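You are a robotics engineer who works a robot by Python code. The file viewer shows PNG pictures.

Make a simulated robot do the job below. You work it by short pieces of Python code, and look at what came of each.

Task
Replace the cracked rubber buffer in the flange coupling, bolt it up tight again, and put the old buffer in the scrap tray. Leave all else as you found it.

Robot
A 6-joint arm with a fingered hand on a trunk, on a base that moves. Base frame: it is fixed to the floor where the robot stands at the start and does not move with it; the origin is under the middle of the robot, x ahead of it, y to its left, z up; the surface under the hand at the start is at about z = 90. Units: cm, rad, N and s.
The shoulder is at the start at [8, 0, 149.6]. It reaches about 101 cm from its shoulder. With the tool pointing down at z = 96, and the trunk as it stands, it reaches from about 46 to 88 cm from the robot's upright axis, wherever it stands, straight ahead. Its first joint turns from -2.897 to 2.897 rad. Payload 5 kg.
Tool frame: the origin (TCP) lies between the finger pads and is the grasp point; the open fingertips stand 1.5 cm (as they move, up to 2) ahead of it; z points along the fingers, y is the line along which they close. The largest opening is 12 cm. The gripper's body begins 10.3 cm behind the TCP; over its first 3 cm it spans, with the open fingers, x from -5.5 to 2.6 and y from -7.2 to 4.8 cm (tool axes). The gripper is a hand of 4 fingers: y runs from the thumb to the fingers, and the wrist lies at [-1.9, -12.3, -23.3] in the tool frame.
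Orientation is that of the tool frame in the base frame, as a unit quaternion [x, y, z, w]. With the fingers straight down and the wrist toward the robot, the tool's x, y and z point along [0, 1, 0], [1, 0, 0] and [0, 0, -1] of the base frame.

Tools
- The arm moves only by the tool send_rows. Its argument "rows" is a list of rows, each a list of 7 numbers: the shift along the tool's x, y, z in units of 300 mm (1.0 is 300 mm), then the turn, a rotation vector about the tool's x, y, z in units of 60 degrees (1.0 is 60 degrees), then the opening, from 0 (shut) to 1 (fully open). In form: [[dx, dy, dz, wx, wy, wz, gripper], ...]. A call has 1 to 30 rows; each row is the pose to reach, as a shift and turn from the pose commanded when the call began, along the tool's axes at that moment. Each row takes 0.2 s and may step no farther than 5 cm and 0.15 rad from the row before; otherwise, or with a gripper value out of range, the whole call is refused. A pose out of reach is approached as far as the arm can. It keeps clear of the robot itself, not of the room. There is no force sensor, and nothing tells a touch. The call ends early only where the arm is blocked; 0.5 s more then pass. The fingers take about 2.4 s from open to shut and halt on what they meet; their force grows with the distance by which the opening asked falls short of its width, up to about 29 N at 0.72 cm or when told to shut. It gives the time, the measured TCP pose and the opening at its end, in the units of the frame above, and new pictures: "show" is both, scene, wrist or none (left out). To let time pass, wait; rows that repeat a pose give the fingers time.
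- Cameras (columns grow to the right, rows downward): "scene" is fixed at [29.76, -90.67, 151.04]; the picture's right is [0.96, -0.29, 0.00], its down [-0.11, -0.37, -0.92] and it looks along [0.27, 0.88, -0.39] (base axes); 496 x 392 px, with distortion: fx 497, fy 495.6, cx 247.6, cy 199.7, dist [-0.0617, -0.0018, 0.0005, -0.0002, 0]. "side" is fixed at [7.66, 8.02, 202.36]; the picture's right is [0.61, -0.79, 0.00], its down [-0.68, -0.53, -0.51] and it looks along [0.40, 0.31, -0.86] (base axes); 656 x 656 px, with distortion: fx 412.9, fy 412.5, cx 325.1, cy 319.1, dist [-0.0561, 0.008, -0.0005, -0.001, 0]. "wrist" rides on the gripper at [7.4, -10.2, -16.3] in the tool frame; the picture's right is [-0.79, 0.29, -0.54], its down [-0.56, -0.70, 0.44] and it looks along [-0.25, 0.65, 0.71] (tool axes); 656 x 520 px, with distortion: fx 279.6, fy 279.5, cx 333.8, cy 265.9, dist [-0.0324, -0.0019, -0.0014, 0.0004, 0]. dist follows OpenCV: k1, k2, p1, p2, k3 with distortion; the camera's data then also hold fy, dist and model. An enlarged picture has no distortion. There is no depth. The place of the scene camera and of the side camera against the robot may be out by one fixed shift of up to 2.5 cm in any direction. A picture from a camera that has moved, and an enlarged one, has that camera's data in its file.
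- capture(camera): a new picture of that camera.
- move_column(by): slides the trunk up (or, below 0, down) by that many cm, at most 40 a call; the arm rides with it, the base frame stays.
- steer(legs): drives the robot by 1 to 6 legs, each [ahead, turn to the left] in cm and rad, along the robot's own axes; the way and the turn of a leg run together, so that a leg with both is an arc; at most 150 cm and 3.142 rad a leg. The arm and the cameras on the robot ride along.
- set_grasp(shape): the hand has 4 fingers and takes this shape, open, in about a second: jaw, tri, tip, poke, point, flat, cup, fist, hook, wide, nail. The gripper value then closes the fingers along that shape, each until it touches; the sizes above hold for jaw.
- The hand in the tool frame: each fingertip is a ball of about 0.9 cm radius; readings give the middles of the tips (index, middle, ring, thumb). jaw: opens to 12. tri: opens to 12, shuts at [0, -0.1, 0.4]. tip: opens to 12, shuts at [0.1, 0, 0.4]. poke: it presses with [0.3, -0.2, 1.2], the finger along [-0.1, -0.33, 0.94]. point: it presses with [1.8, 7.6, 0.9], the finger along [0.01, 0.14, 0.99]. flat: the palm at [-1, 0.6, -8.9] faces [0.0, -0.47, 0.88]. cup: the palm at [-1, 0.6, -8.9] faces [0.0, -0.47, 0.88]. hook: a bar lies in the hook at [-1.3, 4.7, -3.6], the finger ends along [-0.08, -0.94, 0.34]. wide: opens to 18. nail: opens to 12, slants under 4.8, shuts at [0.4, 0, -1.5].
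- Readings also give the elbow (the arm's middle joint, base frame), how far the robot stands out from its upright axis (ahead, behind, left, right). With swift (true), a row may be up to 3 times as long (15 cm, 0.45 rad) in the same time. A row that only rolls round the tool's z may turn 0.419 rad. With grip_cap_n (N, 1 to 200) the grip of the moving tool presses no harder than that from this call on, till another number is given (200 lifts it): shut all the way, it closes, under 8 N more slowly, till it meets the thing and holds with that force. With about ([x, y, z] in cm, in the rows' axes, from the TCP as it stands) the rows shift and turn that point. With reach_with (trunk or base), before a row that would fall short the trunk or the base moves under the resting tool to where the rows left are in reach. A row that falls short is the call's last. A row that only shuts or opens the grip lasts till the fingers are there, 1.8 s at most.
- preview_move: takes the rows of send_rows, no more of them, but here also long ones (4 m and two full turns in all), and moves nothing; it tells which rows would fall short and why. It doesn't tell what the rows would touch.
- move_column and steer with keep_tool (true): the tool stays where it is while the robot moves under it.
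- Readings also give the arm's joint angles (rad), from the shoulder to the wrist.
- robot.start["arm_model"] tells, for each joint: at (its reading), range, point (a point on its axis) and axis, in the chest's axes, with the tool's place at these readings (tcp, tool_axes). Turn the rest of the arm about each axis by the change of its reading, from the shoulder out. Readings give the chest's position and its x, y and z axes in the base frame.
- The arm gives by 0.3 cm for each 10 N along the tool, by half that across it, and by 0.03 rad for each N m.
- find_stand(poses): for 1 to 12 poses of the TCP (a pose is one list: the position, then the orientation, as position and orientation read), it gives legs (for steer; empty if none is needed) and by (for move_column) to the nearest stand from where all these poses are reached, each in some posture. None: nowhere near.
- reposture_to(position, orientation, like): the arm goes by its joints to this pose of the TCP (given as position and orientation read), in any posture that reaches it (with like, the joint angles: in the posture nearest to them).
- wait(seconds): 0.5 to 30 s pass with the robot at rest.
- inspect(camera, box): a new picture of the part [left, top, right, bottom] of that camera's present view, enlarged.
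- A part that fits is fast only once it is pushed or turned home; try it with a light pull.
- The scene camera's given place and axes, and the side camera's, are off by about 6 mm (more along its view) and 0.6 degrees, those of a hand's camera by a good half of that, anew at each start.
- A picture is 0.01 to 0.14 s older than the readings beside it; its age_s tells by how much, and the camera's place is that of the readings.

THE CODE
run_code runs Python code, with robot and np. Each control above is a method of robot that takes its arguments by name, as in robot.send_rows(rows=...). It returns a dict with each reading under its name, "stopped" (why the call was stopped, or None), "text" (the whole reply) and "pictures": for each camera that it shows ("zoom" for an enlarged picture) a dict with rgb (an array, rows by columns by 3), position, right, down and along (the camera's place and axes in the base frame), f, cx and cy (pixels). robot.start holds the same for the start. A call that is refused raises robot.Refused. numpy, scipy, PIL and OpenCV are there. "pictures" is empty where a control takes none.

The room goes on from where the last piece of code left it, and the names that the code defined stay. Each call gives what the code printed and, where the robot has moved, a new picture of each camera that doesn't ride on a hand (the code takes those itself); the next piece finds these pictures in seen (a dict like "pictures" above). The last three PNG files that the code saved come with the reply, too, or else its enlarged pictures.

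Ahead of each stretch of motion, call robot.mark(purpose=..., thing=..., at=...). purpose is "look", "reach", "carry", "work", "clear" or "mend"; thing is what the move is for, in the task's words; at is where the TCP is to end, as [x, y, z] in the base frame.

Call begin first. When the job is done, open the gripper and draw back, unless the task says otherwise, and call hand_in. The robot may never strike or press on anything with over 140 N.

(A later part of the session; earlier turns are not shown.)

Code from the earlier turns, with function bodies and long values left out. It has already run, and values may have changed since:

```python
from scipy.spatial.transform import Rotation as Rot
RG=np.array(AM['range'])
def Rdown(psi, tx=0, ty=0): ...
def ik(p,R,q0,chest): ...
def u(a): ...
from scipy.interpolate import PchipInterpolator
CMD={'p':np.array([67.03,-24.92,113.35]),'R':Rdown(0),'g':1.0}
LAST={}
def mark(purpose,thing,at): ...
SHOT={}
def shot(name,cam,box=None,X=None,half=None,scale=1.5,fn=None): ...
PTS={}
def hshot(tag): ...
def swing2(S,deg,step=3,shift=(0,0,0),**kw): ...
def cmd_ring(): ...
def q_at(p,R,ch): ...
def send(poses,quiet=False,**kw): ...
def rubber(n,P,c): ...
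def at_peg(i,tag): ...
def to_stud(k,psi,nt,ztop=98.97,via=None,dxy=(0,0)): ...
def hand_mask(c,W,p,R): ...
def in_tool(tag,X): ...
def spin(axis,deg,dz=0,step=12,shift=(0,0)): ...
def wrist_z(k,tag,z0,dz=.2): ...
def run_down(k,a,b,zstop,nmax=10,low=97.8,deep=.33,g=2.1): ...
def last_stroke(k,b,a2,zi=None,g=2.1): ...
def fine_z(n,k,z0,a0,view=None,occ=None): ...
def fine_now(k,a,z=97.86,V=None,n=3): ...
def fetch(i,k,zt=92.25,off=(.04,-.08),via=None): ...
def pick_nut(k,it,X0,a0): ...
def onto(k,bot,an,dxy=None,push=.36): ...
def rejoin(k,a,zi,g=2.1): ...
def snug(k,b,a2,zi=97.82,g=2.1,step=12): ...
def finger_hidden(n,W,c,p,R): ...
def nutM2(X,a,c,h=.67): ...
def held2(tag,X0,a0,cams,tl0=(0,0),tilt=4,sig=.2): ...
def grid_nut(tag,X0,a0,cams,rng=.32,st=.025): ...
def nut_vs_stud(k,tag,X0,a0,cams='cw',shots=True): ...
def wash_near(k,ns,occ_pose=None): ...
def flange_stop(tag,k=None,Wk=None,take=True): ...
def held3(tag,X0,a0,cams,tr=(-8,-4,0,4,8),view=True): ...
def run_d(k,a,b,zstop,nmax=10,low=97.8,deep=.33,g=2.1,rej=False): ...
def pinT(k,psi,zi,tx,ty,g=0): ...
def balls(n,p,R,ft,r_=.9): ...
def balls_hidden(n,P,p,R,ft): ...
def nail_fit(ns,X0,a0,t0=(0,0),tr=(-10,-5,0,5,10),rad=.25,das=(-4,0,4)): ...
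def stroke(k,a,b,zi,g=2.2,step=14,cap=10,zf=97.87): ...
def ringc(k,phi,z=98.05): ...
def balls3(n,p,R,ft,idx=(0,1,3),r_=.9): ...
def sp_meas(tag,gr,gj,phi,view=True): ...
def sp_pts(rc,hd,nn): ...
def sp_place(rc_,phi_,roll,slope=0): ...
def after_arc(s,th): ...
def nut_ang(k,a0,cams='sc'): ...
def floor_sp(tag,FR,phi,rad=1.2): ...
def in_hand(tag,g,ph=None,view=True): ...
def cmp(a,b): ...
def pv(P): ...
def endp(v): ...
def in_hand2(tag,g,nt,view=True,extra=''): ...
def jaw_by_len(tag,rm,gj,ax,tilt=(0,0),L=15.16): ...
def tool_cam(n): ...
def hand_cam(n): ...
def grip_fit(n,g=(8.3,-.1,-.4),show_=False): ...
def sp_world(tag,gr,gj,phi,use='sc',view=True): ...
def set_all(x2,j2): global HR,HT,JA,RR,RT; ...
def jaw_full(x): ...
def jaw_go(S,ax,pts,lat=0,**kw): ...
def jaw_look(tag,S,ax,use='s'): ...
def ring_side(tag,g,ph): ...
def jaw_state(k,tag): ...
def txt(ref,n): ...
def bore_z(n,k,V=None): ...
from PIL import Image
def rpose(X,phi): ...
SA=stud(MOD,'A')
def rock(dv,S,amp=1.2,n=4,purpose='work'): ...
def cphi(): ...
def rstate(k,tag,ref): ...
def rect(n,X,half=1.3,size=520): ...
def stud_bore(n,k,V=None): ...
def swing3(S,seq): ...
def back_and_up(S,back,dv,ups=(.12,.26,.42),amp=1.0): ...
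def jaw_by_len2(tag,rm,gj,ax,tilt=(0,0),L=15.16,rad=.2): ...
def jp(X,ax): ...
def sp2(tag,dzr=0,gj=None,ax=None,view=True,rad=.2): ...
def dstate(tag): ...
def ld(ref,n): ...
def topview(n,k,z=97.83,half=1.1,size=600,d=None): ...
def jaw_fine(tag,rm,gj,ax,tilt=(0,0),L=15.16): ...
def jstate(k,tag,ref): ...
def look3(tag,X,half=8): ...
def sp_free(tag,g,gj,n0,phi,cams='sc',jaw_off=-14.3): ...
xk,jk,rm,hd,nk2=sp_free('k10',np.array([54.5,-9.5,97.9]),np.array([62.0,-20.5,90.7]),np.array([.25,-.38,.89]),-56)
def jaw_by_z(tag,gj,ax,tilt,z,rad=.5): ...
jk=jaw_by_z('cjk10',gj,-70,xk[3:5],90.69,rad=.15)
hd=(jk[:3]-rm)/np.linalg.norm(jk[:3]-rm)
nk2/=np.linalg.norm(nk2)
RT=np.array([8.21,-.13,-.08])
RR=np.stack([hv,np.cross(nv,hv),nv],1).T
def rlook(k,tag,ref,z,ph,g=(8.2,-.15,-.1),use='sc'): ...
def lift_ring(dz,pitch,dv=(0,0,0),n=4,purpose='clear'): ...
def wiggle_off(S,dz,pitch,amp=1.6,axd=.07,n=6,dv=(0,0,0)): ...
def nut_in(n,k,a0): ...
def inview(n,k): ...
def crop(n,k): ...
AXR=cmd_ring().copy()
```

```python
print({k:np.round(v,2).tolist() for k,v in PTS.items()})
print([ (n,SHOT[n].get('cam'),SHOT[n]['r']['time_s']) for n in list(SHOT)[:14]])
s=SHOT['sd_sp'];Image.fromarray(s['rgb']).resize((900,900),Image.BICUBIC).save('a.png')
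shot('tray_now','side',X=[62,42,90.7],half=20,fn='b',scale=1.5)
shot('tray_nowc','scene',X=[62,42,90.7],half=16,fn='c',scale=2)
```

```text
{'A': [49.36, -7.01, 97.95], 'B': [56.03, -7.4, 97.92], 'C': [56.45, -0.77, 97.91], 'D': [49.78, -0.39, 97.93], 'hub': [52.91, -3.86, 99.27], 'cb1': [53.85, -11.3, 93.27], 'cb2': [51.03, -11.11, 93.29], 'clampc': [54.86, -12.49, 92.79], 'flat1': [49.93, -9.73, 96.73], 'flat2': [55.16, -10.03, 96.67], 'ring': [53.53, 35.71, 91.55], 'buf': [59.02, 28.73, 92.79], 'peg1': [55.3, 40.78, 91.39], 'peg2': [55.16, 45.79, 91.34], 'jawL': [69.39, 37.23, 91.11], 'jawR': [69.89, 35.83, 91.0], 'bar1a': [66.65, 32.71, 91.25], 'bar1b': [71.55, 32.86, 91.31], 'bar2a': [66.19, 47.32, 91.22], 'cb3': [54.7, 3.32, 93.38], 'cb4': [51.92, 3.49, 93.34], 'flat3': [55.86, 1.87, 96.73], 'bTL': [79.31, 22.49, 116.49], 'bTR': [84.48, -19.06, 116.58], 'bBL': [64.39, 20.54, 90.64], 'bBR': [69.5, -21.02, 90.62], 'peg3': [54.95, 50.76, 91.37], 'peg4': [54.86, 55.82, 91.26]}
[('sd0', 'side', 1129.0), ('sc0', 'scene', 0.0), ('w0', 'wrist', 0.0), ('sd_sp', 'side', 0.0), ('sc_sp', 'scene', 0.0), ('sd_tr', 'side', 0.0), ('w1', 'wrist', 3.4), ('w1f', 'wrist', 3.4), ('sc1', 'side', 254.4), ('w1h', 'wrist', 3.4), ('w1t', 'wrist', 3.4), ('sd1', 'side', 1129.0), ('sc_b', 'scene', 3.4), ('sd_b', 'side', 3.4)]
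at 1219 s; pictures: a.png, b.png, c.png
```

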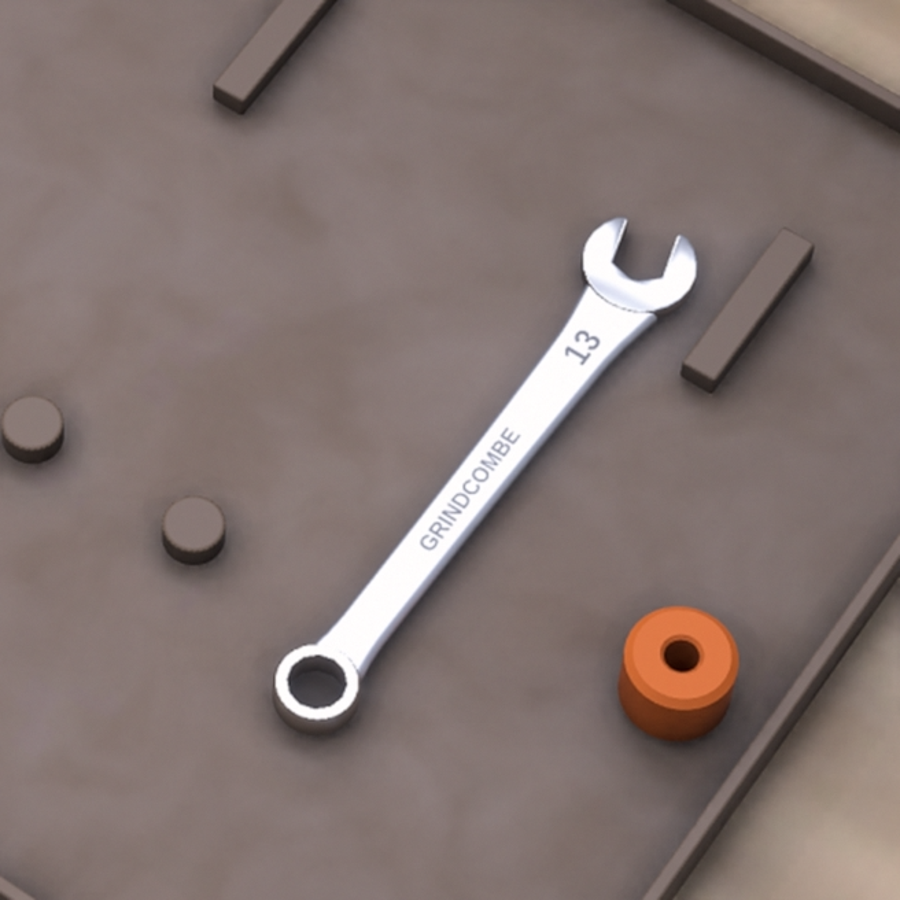

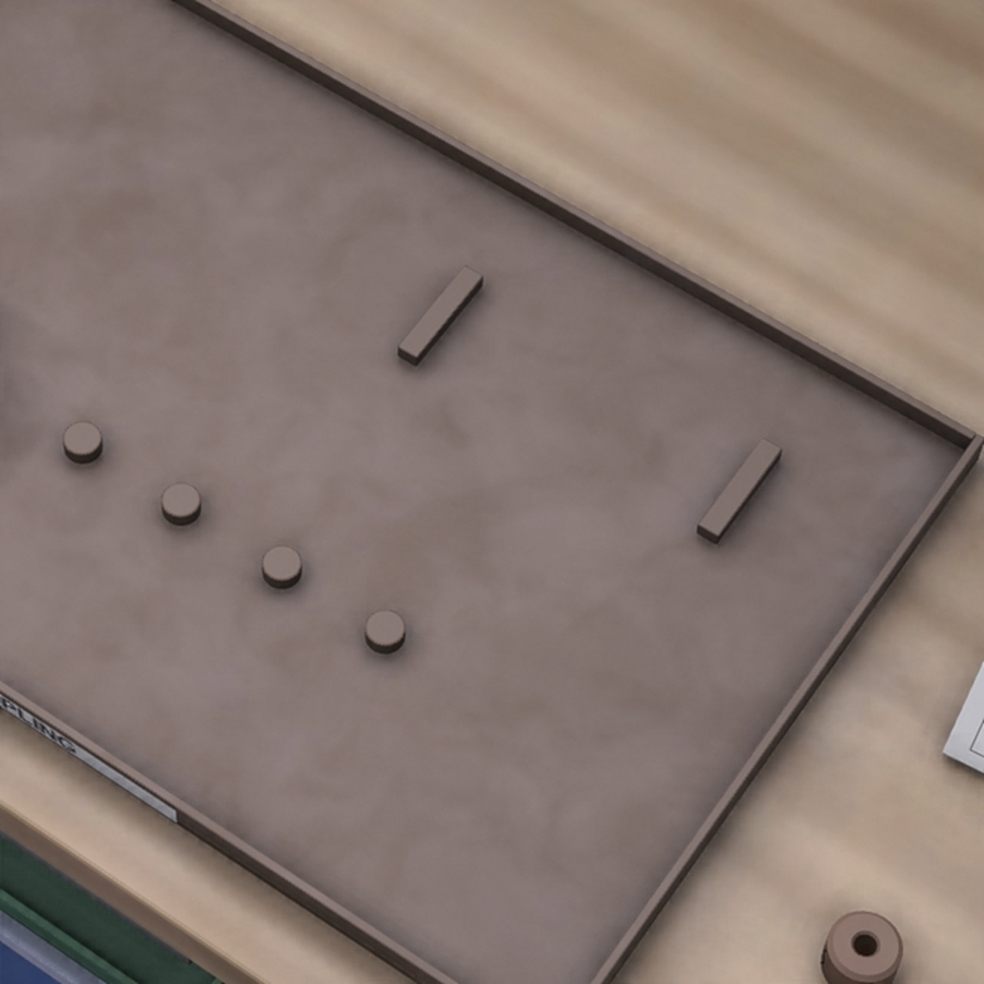

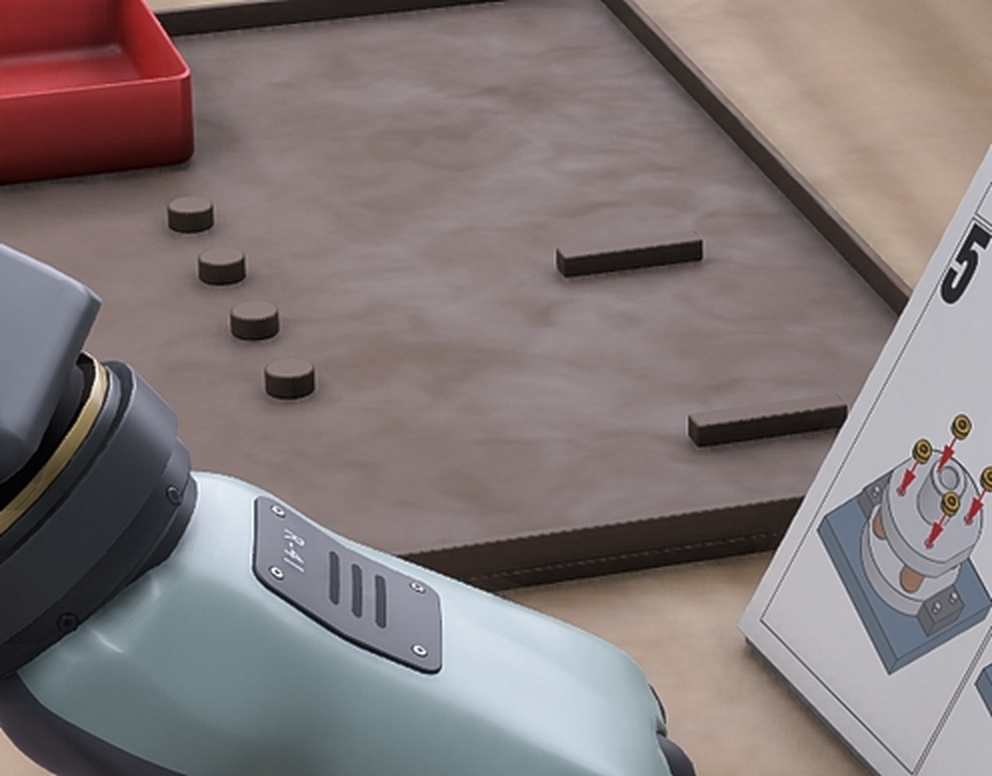

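```python
def back_wiggle(back,dz,pitch,amp=1.6,axd=.07,n=6):
    p0,R0_=CMD['p'].copy(),CMD['R'].copy();r0=cmd_ring()-[0,0,.5];rt=R0_.T@(r0-p0);L=[]
    for a in(back*.35,back*.75):
        Ri=Rot.from_euler('z',a,degrees=True).as_matrix()@R0_;L.append((r0-Ri@rt,Ri,0))
    Rb=Rot.from_euler('z',back,degrees=True).as_matrix()@R0_;ex=Rb[:,0]*[1,1,0]
    for i in range(1,n+1):
        f=i/n;a=0 if i==n else amp*(-1)**(i+1);d=0 if i==n else axd*[1,1,-1,-1,1,1,-1,-1][i-1]*(1 if i%2 else .6)
        Ri=Rot.from_euler('z',a,degrees=True).as_matrix()@Rb@Rot.from_euler('y',pitch*f,degrees=True).as_matrix()
        L.append((r0+d*ex+[0,0,dz*(i-.5)/(n-.5)]-Ri@rt,Ri,0))
    mark('clear','spanner',L[-1][0]);send(L,quiet=True)
back_wiggle(7.9,.75,1.5,n=7)
x=rlook('A','p5','hp2',98.85,-95.5,g=(8.25,-.1,.15),use='s');print(LAST['r']['fingertips'],cmd_ring())
```

```text
hp5 ring [ 8.23 -0.15 -0.07] pitch(ring down +) 0.8 roll(n to thumb +) -1.0 mid at x=0: 0.24 score 1.00
text 0.9(0.7) thumb 5.5(0.8) index -0.6(0.8) ring 0.8(0.7) 1.04 arm give [-0.23  0.08  0.02]
ring [ 49.228  -7.08   98.75   -0.056  -2.784 -95.055] [0.95]
off [-0.15  -0.059  0.801] cmd phi -95.5
[[1.14, 1.39, 0.38], [-1.09, 1.38, 0.45], [-3.32, -0.57, -7.77], [0.0, -1.4, 0.36]] [49.356 -7.011 98.94 ]
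at 1221 s; pictures: scene, side, ov.png
```

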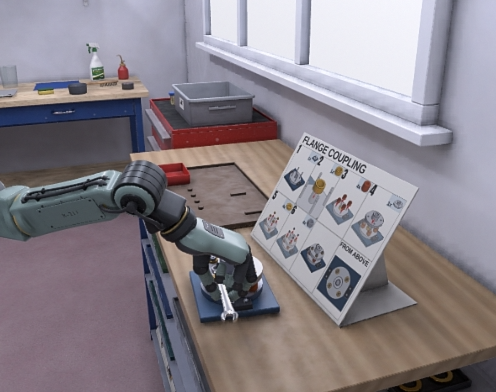

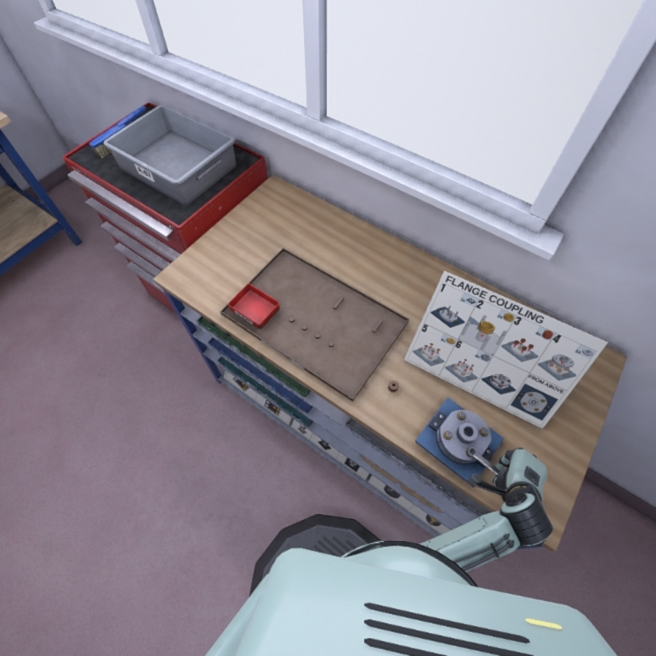

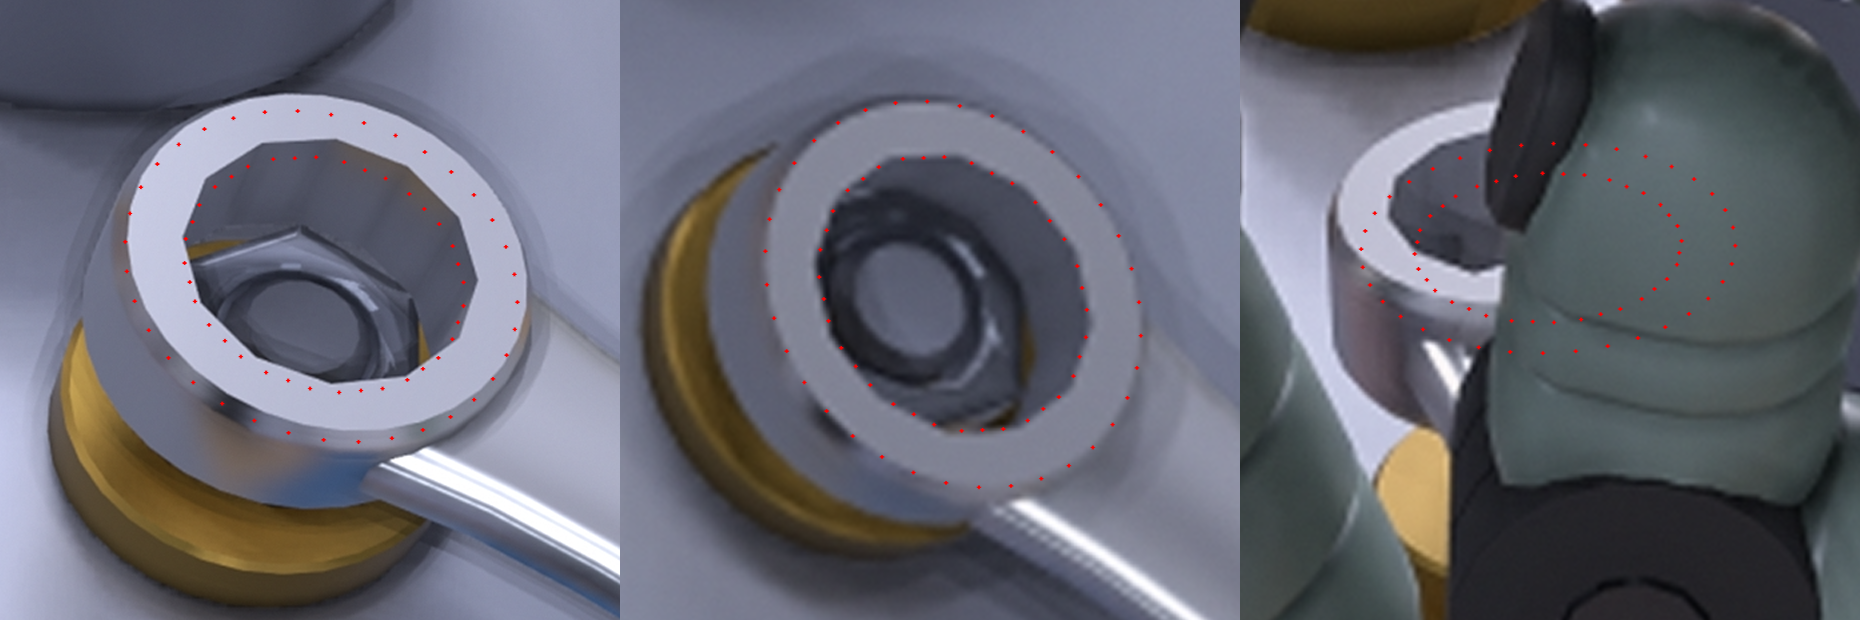

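```python
print([np.round(j['range'],2).tolist() for j in robot.start['arm_model']['joints']] if 'joints' in robot.start['arm_model'] else robot.start['arm_model'].keys())
for zc in(155.85,152.5,149.5,146):
    ch=[-.8,-.1,zc];print('chest',zc)
    for nm,p_,psi,ls in(('corner',(50.45,30.25,92.4),44.5,(-25,-15,0,15,25,35)),('home',(61.75,35.8,92.3),91,(-20,0,20,30))):
        o=[]
        for l in ls:
            R_=Rot.from_rotvec(u(psi-90)*np.radians(l)).as_matrix()@Rdown(psi);q,e=q_at(p_,R_,ch);W=np.array(p_)+R_@[-1.9,-12.3,-23.3]
            o.append('%d: e%.3f q4 %.2f q6 %.2f q7 %.2f Wz%.0f'%(l,e,q[3],q[5],q[6],W[2]))
        print('  ',nm,' | '.join(o))
```

```text
dict_keys(['at', 'range', 'point', 'axis', 'slides', 'tcp', 'tool_axes'])
chest 155.85
   corner -25: e0.000 q4 1.32 q6 -1.47 q7 -0.21 Wz119 | -15: e0.000 q4 1.47 q6 -1.34 q7 -0.23 Wz118 | 0: e0.000 q4 1.61 q6 -1.07 q7 -0.30 Wz116 | 15: e0.000 q4 1.64 q6 -0.74 q7 -0.46 Wz112 | 25: e0.000 q4 1.60 q6 -0.51 q7 -0.72 Wz108 | 35: e0.000 q4 1.51 q6 -0.36 q7 -1.30 Wz104
   home -20: e0.002 q4 0.21 q6 -1.04 q7 -1.21 Wz118 | 0: e0.000 q4 0.63 q6 -1.16 q7 -1.41 Wz116 | 20: e0.000 q4 0.37 q6 -1.12 q7 -1.85 Wz110 | 30: e0.050 q4 0.21 q6 -1.13 q7 -2.08 Wz106
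chest 152.5
   corner -25: e0.000 q4 1.41 q6 -1.57 q7 -0.20 Wz119 | -15: e0.000 q4 1.56 q6 -1.43 q7 -0.22 Wz118 | 0: e0.000 q4 1.70 q6 -1.16 q7 -0.28 Wz116 | 15: e0.000 q4 1.74 q6 -0.83 q7 -0.41 Wz112 | 25: e0.000 q4 1.71 q6 -0.60 q7 -0.61 Wz108 | 35: e0.000 q4 1.63 q6 -0.41 q7 -1.06 Wz104
   home -20: e0.000 q4 0.62 q6 -1.29 q7 -1.13 Wz118 | 0: e0.000 q4 0.82 q6 -1.27 q7 -1.32 Wz116 | 20: e0.000 q4 0.70 q6 -1.22 q7 -1.64 Wz110 | 30: e0.000 q4 0.45 q6 -1.22 q7 -1.89 Wz106
chest 149.5
   corner -25: e0.000 q4 1.49 q6 -1.65 q7 -0.20 Wz119 | -15: e0.000 q4 1.64 q6 -1.52 q7 -0.21 Wz118 | 0: e0.000 q4 1.78 q6 -1.25 q7 -0.26 Wz116 | 15: e0.000 q4 1.83 q6 -0.91 q7 -0.38 Wz112 | 25: e0.000 q4 1.80 q6 -0.67 q7 -0.54 Wz108 | 35: e0.000 q4 1.73 q6 -0.46 q7 -0.90 Wz104
   home -20: e0.000 q4 0.77 q6 -1.40 q7 -1.09 Wz118 | 0: e0.000 q4 0.94 q6 -1.35 q7 -1.26 Wz116 | 20: e0.000 q4 0.86 q6 -1.29 q7 -1.53 Wz110 | 30: e0.000 q4 0.72 q6 -1.28 q7 -1.72 Wz106
chest 146
   corner -25: e0.000 q4 1.56 q6 -1.74 q7 -0.19 Wz119 | -15: e0.000 q4 1.71 q6 -1.61 q7 -0.21 Wz118 | 0: e0.000 q4 1.86 q6 -1.35 q7 -0.25 Wz116 | 15: e0.000 q4 1.92 q6 -1.01 q7 -0.34 Wz112 | 25: e0.000 q4 1.90 q6 -0.76 q7 -0.47 Wz108 | 35: e0.000 q4 1.84 q6 -0.53 q7 -0.75 Wz104
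   home -20: e0.000 q4 0.89 q6 -1.51 q7 -1.07 Wz118 | 0: e0.000 q4 1.05 q6 -1.44 q7 -1.20 Wz116 | 20: e0.000 q4 1.00 q6 -1.35 q7 -1.42 Wz110 | 30: e0.000 q4 0.90 q6 -1.33 q7 -1.58 Wz106
at 1221 s; pictures: none, as the robot has not moved
```

```python
print(RG.round(2).tolist(),LAST['r']['joint angles'])
ph=-95.5;gp=np.r_[SA[:2],97.7]+8.2*u(ph)-[0,0,.8]
for ch in([-.8,-.1,155.85],[-.8,-.1,145],[-.8,-.1,135],[-10,-.1,155.85],[-15,-.1,145]):
    o=[]
    for l in(-90,-75,-60,-45,45,60,75):
        R_=Rot.from_rotvec(u(ph)*np.radians(l)).as_matrix()@Rdown(ph+90);q=np.array(LAST['r']['joint angles'])
        for f in np.linspace(.2,1,5): q,e=ik(gp,Rot.from_rotvec(u(ph)*np.radians(l*f)).as_matrix()@Rdown(ph+90),q,np.array(ch))
        W=gp+R_@[-1.9,-12.3,-23.3];o.append('%d: e%.3f q2 %.2f q4 %.2f q6 %.2f W%s'%(l,e,q[1],q[3],q[5],W.round(0)[[0,2]]))
    print(ch);print('   '+'\n   '.join(o))
for l in(-75,-60,-45,45,60,75):
    R_=Rot.from_rotvec(u(ph)*np.radians(l)).as_matrix()@Rdown(ph+90)
    print(l,robot.preview_move(rows=[[float(x_) for x_ in np.r_[CMD['R'].T@(gp-CMD['p'])/30,Rot.from_matrix(CMD['R'].T@R_).as_rotvec()/(np.pi/3),0]]])['text'][:420].replace('\n',' | '))
```

```text
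[[-2.86, 2.86], [-1.15, 2.16], [0.0, 0.0], [0.03, 2.57], [-2.86, 2.86], [-2.01, 2.01], [-3.0, 3.0]] [0.536, -0.108, 0.0, 1.977, 0.342, -1.281, -0.442]
[-0.8, -0.1, 155.85]
   -90: e0.214 q2 0.89 q4 0.21 q6 -1.84 W[ 72. 109.]
   -75: e0.012 q2 0.90 q4 0.21 q6 -1.75 W[ 68. 115.]
   -60: e0.000 q2 0.54 q4 1.04 q6 -1.97 W[ 62. 119.]
   -45: e0.000 q2 0.36 q4 1.41 q6 -1.90 W[ 56. 122.]
   45: e0.000 q2 -0.35 q4 1.69 q6 -0.63 W[ 23. 105.]
   60: e0.000 q2 -0.30 q4 1.43 q6 -0.86 W[22. 98.]
   75: e0.000 q2 -0.17 q4 1.07 q6 -1.22 W[23. 91.]
[-0.8, -0.1, 145]
   -90: e0.042 q2 1.05 q4 0.08 q6 -2.01 W[ 72. 109.]
   -75: e0.157 q2 1.00 q4 0.24 q6 -2.01 W[ 68. 115.]
   -60: e0.336 q2 0.88 q4 0.54 q6 -2.01 W[ 62. 119.]
   -45: e0.244 q2 0.34 q4 1.71 q6 -2.01 W[ 56. 122.]
   45: e0.000 q2 -0.40 q4 2.05 q6 -0.67 W[ 23. 105.]
   60: e0.000 q2 -0.40 q4 1.85 q6 -0.72 W[22. 98.]
   75: e0.000 q2 -0.34 q4 1.59 q6 -0.95 W[23. 91.]
[-0.8, -0.1, 135]
   -90: e0.311 q2 1.18 q4 0.03 q6 -2.01 W[ 72. 109.]
   -75: e0.315 q2 1.20 q4 0.03 q6 -2.01 W[ 68. 115.]
   -60: e0.733 q2 0.39 q4 1.76 q6 -2.01 W[ 62. 119.]
   -45: e0.543 q2 0.29 q4 2.01 q6 -2.01 W[ 56. 122.]
   45: e0.000 q2 -0.37 q4 2.32 q6 -0.81 W[ 23. 105.]
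   60: e0.000 q2 -0.43 q4 2.16 q6 -0.67 W[22. 98.]
   75: e0.000 q2 -0.40 q4 1.94 q6 -0.76 W[23. 91.]
[-10, -0.1, 155.85]
   -90: e0.449 q2 0.97 q4 0.21 q6 -1.74 W[ 72. 109.]
   -75: e0.243 q2 0.97 q4 0.21 q6 -1.64 W[ 68. 115.]
   -60: e0.037 q2 0.98 q4 0.21 q6 -1.55 W[ 62. 119.]
   -45: e0.000 q2 0.62 q4 0.98 q6 -1.74 W[ 56. 122.]
   45: e0.000 q2 -0.18 q4 1.55 q6 -0.42 W[ 23. 105.]
   60: e0.000 q2 -0.13 q4 1.29 q6 -0.69 W[22. 98.]
   75: e0.000 q2 0.02 q4 0.88 q6 -1.13 W[23. 91.]
[-15, -0.1, 145]
   -90: e0.443 q2 1.11 q4 0.21 q6 -1.89 W[ 72. 109.]
   -75: e0.240 q2 1.12 q4 0.21 q6 -1.80 W[ 68. 115.]
   -60: e0.036 q2 1.13 q4 0.21 q6 -1.71 W[ 62. 119.]
   -45: e0.000 q2 0.79 q4 0.99 q6 -1.91 W[ 56. 122.]
   45: e0.000 q2 -0.11 q4 1.81 q6 -0.44 W[ 23. 105.]
   60: e0.000 q2 -0.12 q4 1.62 q6 -0.41 W[22. 98.]
   75: e0.000 q2 -0.06 q4 1.35 q6 -0.75 W[23. 91.]
-75 every row is in reach | fingertips at the last pose, as now bent (base frame): [[48.7, -14.1, 95.4], [48.4, -16.3, 95.4], [55.6, -19.2, 99.5], [47.9, -15.1, 98.2]]
-60 every row is in reach | fingertips at the last pose, as now bent (base frame): [[49.0, -14.1, 95.5], [48.8, -16.3, 95.5], [54.7, -19.1, 101.3], [47.6, -15.1, 97.9]]
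-45 every row is in reach | fingertips at the last pose, as now bent (base frame): [[49.4, -14.1, 95.6], [49.2, -16.3, 95.6], [53.3, -18.9, 102.8], [47.4, -15.1, 97.7]]
45 would fall short: row 1 (row 1: the arm would meet the robot's body; short by 0.7 cm and 0.349 rad; the last pose is in reach with the trunk moved by -30.0 cm; with reach_with the robot looks for a place from which the rows are in reach) | fingertips at the last pose, as now bent (base frame): [[49.9, -14.2, 97.6], [49.7, -16.4, 97.6], [42.4, -17.9, 102.0], [47.8, -15.1, 95.7]]
60 would fall short: row 1 (row 1: the arm would meet the robot's body; short by 1.0 cm and 0.576 rad; another posture of the arm reaches the last pose; with reach_with the robot looks for a place from which the rows are in reach) | fingertips at the last pose, as now bent (base frame): [[49.7, -14.2, 97.9], [49.5, -16.4, 97.9], [41.2, -17.8, 100.3], [48.1, -15.1, 95.5]]
75 would fall short: row 1 (row 1: the arm would meet the robot's body; short by 1.1 cm and 0.82 rad; another posture of the arm reaches the last pose; with reach_with the robot looks for a place from which the rows are in reach) | fingertips at the last pose, as now bent (base frame): [[49.4, -14.1, 98.1], [49.2, -16.3, 98.1], [40.6, -17.7, 98.3], [48.5, -15.2, 95.5]]
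at 1221 s; pictures: scene, side
```

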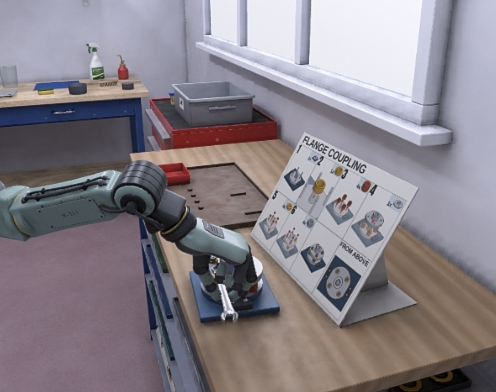

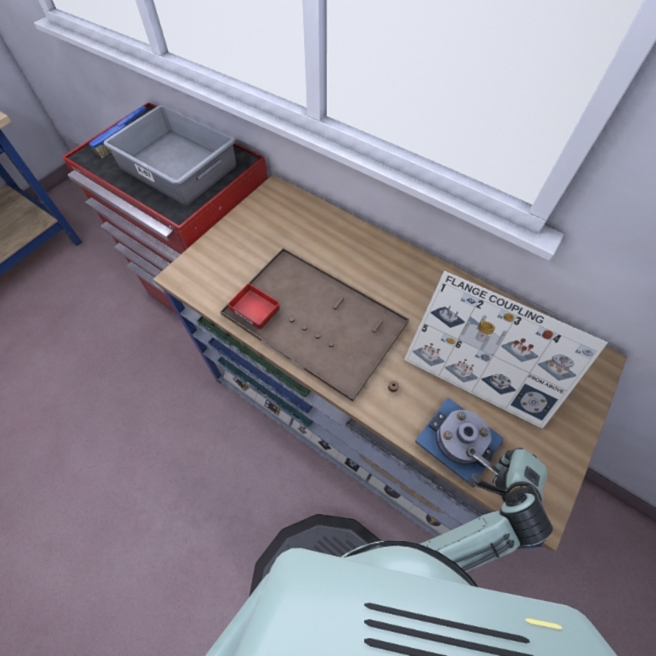

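```python
print('k10 pose',rm.round(2),hd.round(3),nk2.round(3),jk[:3].round(2))
def pvp(p_,R_,g=0):
    t=robot.preview_move(rows=[[float(x_) for x_ in np.r_[CMD['R'].T@(p_-CMD['p'])/30,Rot.from_matrix(CMD['R'].T@R_).as_rotvec()/(np.pi/3),g]]])['text'].split('\n')[0]
    return 'ok' if 'every row' in t else t[t.find('(row 1:')+8:][:70]
def slope_pose(xe,ph,inside=.3):
    ye=-9.979+(55.156-xe)*.0613;sl=np.radians(25.7)
    h=u(ph)*np.cos(sl)-[0,0,np.sin(sl)];n=u(ph)*np.sin(sl)+[0,0,np.cos(sl)]
    low=np.array([xe,ye+inside,96.70]);rm_=low-1.02*h+.42*n
    return rm_,h,n
for ph in(-93.5,-85,-78,-70,-60):
    rm_,h,n=slope_pose(54.0,ph);F_=np.stack([h,np.cross(n,h),n],1);g_=rm_+8.23*h;print(ph,'grip',g_.round(1),'jaw tip z',(rm_+16.1*h-.23*n)[2].round(2))
    for l in(0,40,50,60):
        R_=Rot.from_rotvec(h*np.radians(l)).as_matrix()@F_@Rdown(90);W=g_+R_@[-1.9,-12.3,-23.3]
        print('    ',l,W.round(0),pvp(g_,R_))
shot('pl','side',X=[54,-12,92],half=11,fn='a',scale=1.5)
```

```text
k10 pose [54.69 -9.54 97.52] [ 0.551 -0.703 -0.45 ] [ 0.183 -0.424  0.887] [ 63.05 -20.21  90.69]
-93.5 grip [ 53.6 -16.3  94. ] jaw tip z 90.33
     0 [ 41. -27. 114.] ok
     40 [ 29. -21. 102.] ok
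     50 [ 28. -19.  98.] ok
     60 [ 27. -17.  94.] ok
-85 grip [ 54.6 -16.3  94. ] jaw tip z 90.33
     0 [ 43. -29. 114.] ok
     40 [ 31. -24. 102.] ok
     50 [ 29. -23.  98.] ok
     60 [ 29. -21.  94.] ok
-78 grip [ 55.4 -16.1  94. ] jaw tip z 90.33
     0 [ 46. -30. 114.] ok
     40 [ 33. -27. 102.] ok
     50 [ 31. -26.  98.] ok
     60 [ 30. -24.  94.] ok
-70 grip [ 56.3 -15.9  94. ] jaw tip z 90.33
     0 [ 49. -31. 114.] ok
     40 [ 35. -30. 102.] ok
     50 [ 33. -29.  98.] ok
     60 [ 32. -27.  94.] ok
-60 grip [ 57.3 -15.4  94. ] jaw tip z 90.33
     0 [ 53. -32. 114.] ok
     40 [ 39. -33. 102.] ok
     50 [ 37. -32.  98.] ok
     60 [ 36. -30.  94.] ok
at 1221 s; pictures: scene, side, a.png
```

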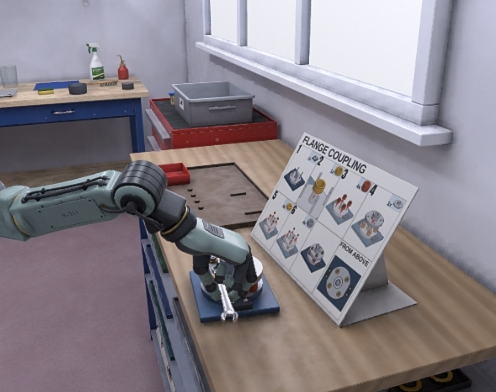

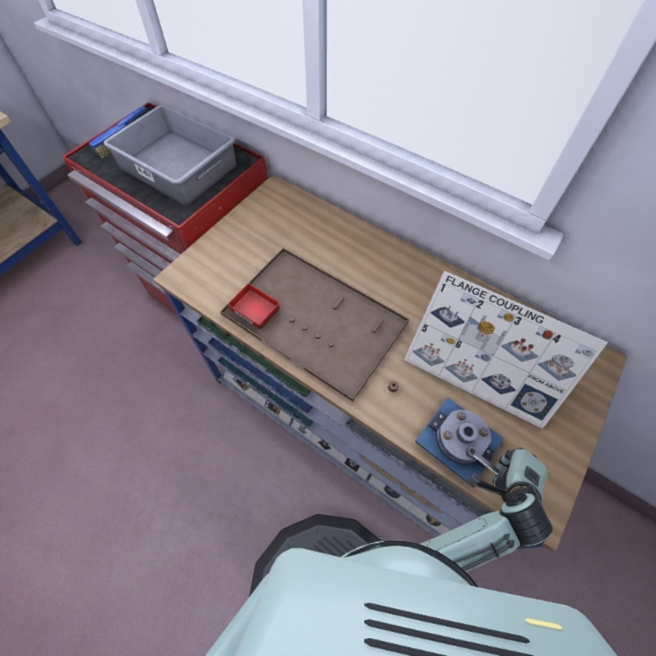

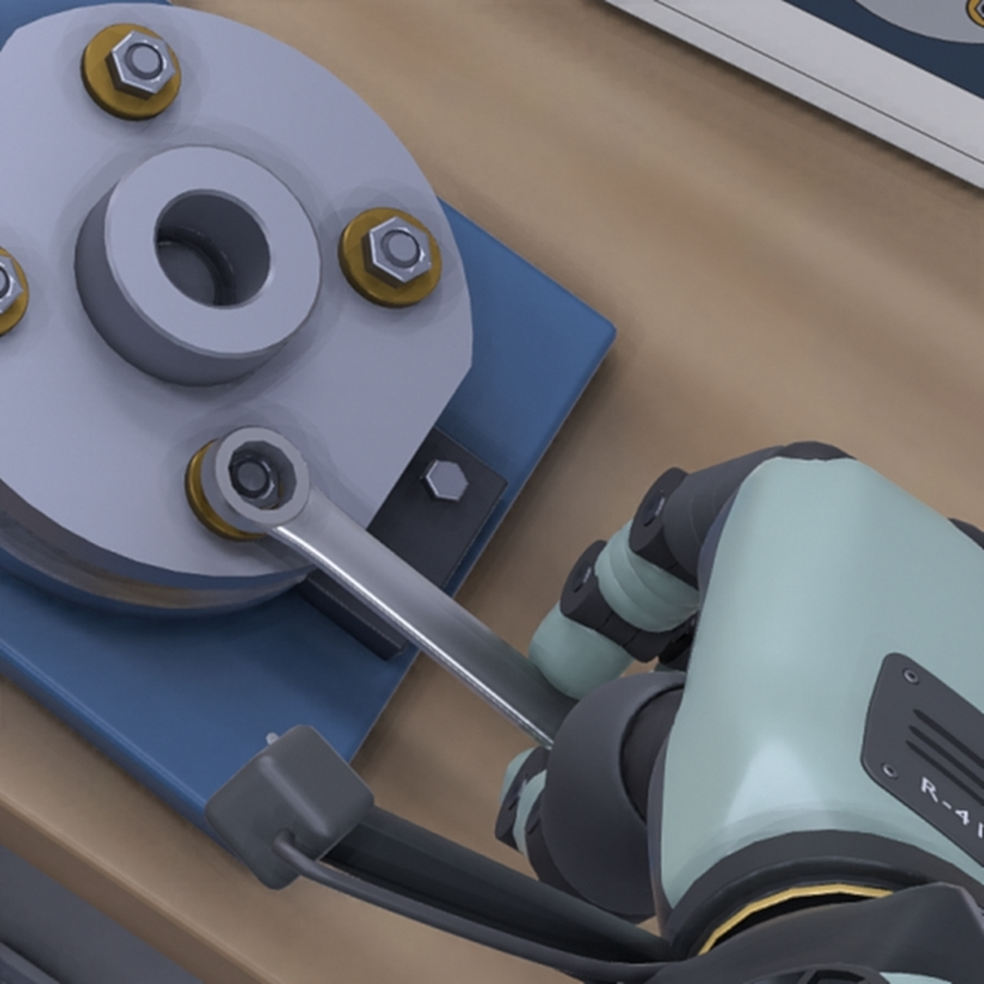

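```python
print(RT)
rtop=RT+[-.01,-.11,-.15]
nT=RR.T[:,2].copy();hdT=RR.T[:,0].copy()
Rc=Rot.from_euler('y',1.3,degrees=True).as_matrix();Rc=Rot.from_euler('z',-.75,degrees=True).as_matrix()@Rc
hdT=Rc@hdT;nT=Rc@nT;rcT=rtop-.42*nT;print(hdT,nT,rcT,'handle at x=0',rcT+hdT*rcT[0])
sl=26.7;ph=-91
h=u(ph)*np.cos(np.radians(sl))-[0,0,np.sin(np.radians(sl))];n=u(ph)*np.sin(np.radians(sl))+[0,0,np.cos(np.radians(sl))]
RMS=np.array([53.3,-9.865+.5,96.75])-1.02*h+.42*n;print('ring mid',RMS,'jaw seat',RMS+15.16*h)
pS,RS,_,_=sp_place(RMS,ph,0,slope=-sl)
r0=CMD['p']+CMD['R']@rcT;R0j=CMD['R'].copy();rv=Rot.from_matrix(RS@R0j.T).as_rotvec()
f=PchipInterpolator([0,.15,.55,.85,1],[r0,r0+[.15,-.15,.45],[52.0,-8.5,99.1],RMS+[0,0,.95],RMS+[0,0,.4]]);L=[]
for s in np.linspace(0,1,12)[1:]:
    e=s*s*(3-2*s)*.6+.4*s;Ri=Rot.from_rotvec(rv*np.clip((e-.08)/.8,0,1)).as_matrix()@R0j;L.append((f(e)-Ri@rcT,Ri,0))
for p_,R_,_ in L:
    rc=p_+R_@rcT;hh=R_@hdT;s_=(-9.85-rc[1])/hh[1];print(rc.round(1),'over edge %.2f'%((rc+s_*hh)[2]-.25-96.7),'jaw %.2f'%(rc+16.2*hh)[2],end=' | ')
print(pv(L))
mark('mend','spanner',pS);send(L,quiet=True)
hshot('q0');xg=grip_fit('hq0',g=(8.23,-.15,-.07))
xk,jk,rm,hd,nk2=sp_free('q0',RMS+[0,0,.4]+.42*n,RMS+[0,0,.4]+15.16*h,n,ph)
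```

```text
[ 8.279 -0.089  0.137]
[-1.    -0.002 -0.009] [ 0.009  0.026 -1.   ] [ 8.265 -0.21   0.406] handle at x=0 [ 0.    -0.226  0.33 ]
ring mid [53.313 -8.643 97.584] jaw seat [ 53.076 -22.184  90.772]
[49.3 -7.  98.9] over edge 1.78 jaw 98.08 | [49.4 -7.1 99.1] over edge 1.95 jaw 97.93 | [49.6 -7.3 99.1] over edge 1.86 jaw 97.16 | [50.3 -7.7 99.1] over edge 1.79 jaw 96.26 | [51.3 -8.2 99.1] over edge 1.77 jaw 95.31 | [52.  -8.5 99.1] over edge 1.73 jaw 94.33 | [52.7 -8.6 99. ] over edge 1.54 jaw 93.28 | [53.2 -8.6 98.7] over edge 1.23 jaw 92.19 | [53.3 -8.6 98.5] over edge 0.91 jaw 91.22 | [53.3 -8.6 98.2] over edge 0.64 jaw 90.91 | [53.3 -8.6 98. ] over edge 0.43 jaw 90.70 | every row is in reach
hq0 ring [ 8.22 -0.12 -0.15] pitch(ring down +) 1.6 roll(n to thumb +) -1.0 mid at x=0: 0.04 score 0.89
ring top [53.275 -8.812 98.686] n [-0.017 -0.453  0.892] [0.6, 0.16]
jaw [  53.092  -21.785   90.792   -1.042  -29.154 -105.512] 0.9 handle dir -90.8
hd [-0.013 -0.868 -0.496] n.hd -0.049
at 1223 s; pictures: scene, side, ov.png
```

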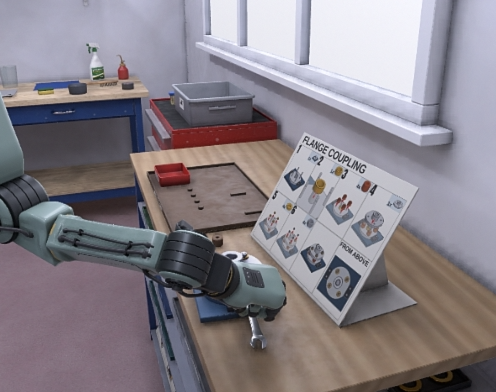

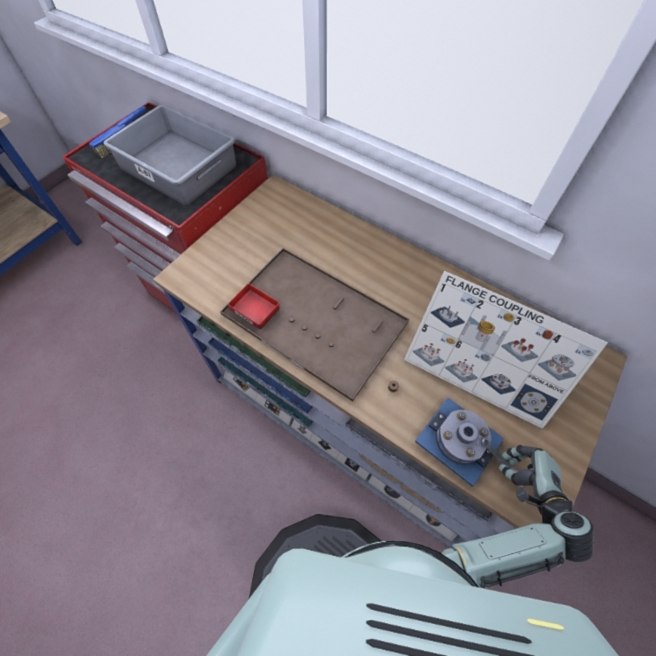

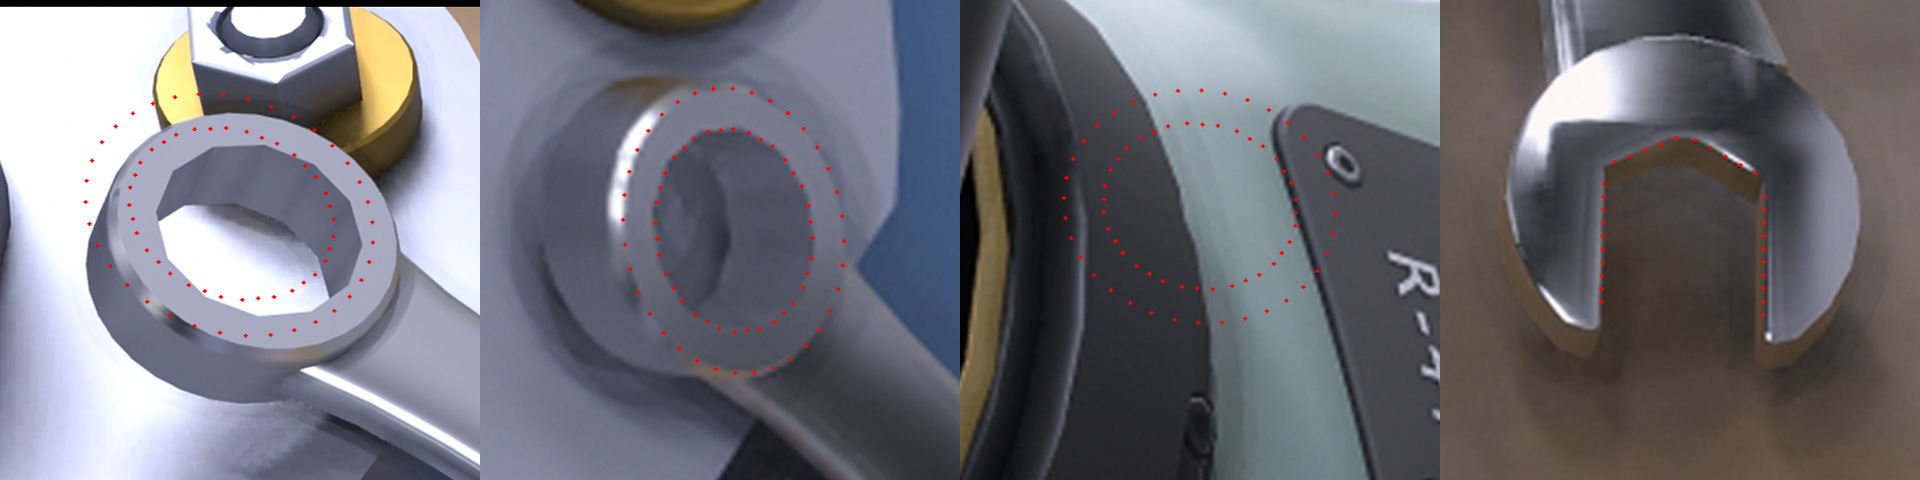

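```python
ps=CMD['p'].copy();R_=CMD['R']
P=[(ps-[0,0,z],R_,0) for z in(.18,.32,.38)]+[(ps-[0,0,.38],R_,2.4/12)]
mark('mend','spanner',P[-1][0]);r=send(P);print(r['fingertips'])
hshot('q1');xg=grip_fit('hq1',g=(8.23,-.15,-.07))
xk,jk,rm,hd,nk2=sp_free('q1',RMS+.42*n,RMS+15.16*h,n,ph,cams='s')
```

```text
t 1225.3 p [ 53.41 -16.11  94.26] dp [0.011 0.072 0.072] drot(deg,base) [ 0.21  0.   -0.02] yaw -1.6 grip 2.39 STOP: None
[[1.13, 1.99, 0.43], [-1.09, 1.99, 0.42], [-3.32, -0.83, -6.62], [0.03, -2.23, 0.28]]
hq1 ring [ 8.23 -0.1  -0.13] pitch(ring down +) 1.3 roll(n to thumb +) 3.6 mid at x=0: 0.10 score 0.93
ring top [129.746 -36.767 -79.247] n [ 0.032 -0.522  0.852] [0.08]
code362:3: RuntimeWarning: invalid value encountered in sqrt
  x,_=efit(jaw_m,x,[.1,.1,.1,1,1,3],[tag],ws=(.06,.04,.03));c=C(tag);o_,d_=ray(c,*proj(c,x[:3])[0]);b=d_@(o_-rm);sq=np.sqrt(b*b-((o_-rm)@(o_-rm)-L**2))
code56:8: RuntimeWarning: invalid value encountered in cast
  xi=np.clip(np.round(x).astype(int),0,W-1);yi=np.clip(np.round(y).astype(int),0,H-1)
jaw [     nan      nan      nan    1.695  -35.124 -103.737] nan handle dir nan
hd [nan nan nan] n.hd nan
Traceback (most recent call last):
  File "code461", line 5, in <module>
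    xk,jk,rm,hd,nk2=sp_free('q1',RMS+.42*n,RMS+15.16*h,n,ph,cams='s')
                    ~~~~~~~^^^^^^^^^^^^^^^^^^^^^^^^^^^^^^^^^^^^^^^^^^
  File "code410", line 13, in sp_free
    sheet([show(k+tag,ring_m(x,0,0)[0],None,X=x[:3]-[0,0,.3],half=1.8,size=480) for k in 'rsc']+[show('cj'+tag,jaw_m(j)[0],None,X=j[:3],half=2,size=480)])
                                                                                                 ~~~~^^^^^^^^^^^^^^^^^^^^^^^^^^^^^^^^^^^^^^^^^^^^^^^^^^^
  File "code34", line 65, in show
    for v in q@M[:,:2].T+M[:,2]: cv2.circle(a,(int(v[0]*16),int(v[1]*16)),22,(255,0,0),-1,cv2.LINE_AA,4)
                                               ~~~^^^^^^^^^
ValueError: cannot convert float NaN to integer
at 1225 s; pictures: scene, side, 3651_zoom.png, 3653_zoom.png, 3655_zoom.png
```

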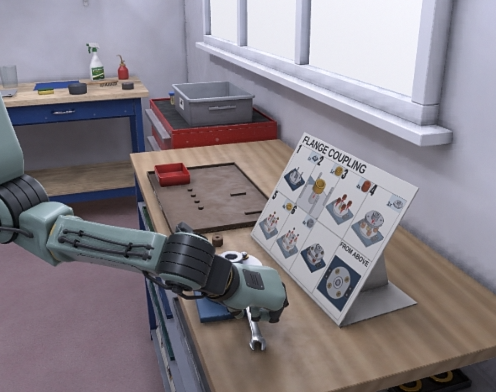

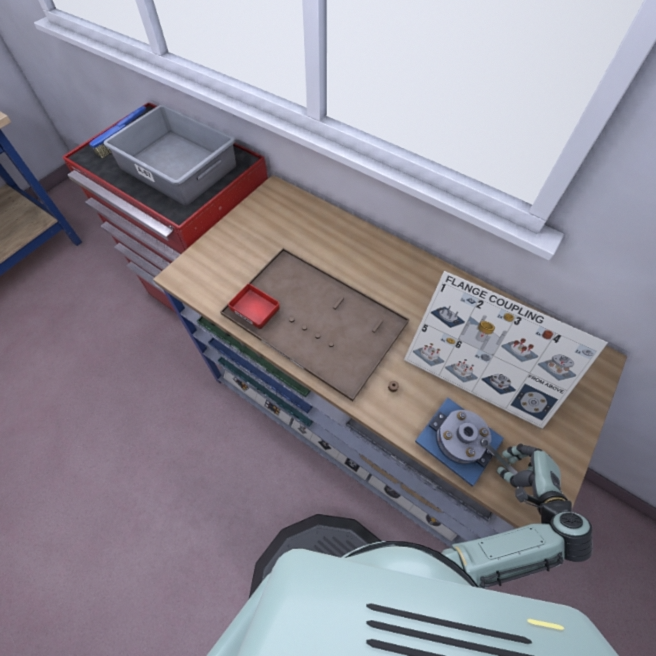

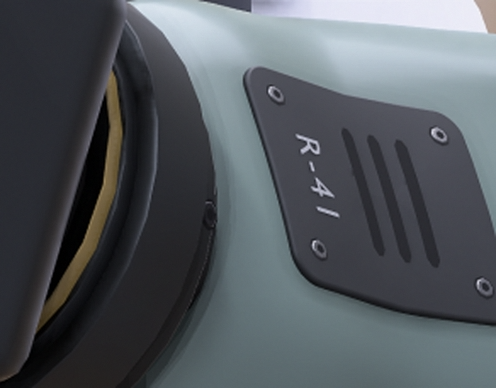

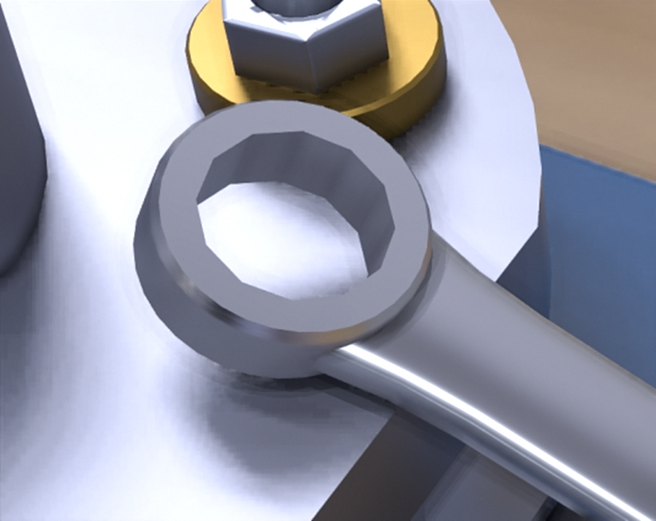

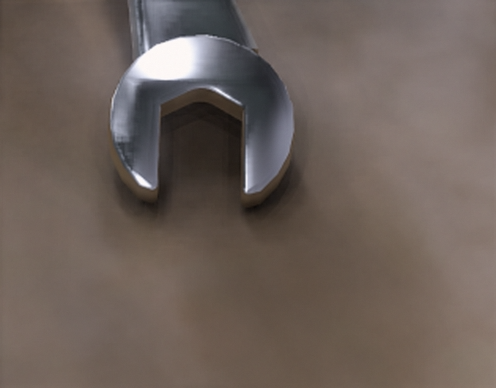

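```python
cmp('hq0','hq1')
shot('cq1z','scene',X=CMD['p']+[0,-2,-1.5],half=5,fn='a',scale=2)
shot('sq1z','side',X=CMD['p'],half=6,fn='b',scale=1.5)
```

```text
at 1225 s; pictures: ov.png, a.png, b.png
```

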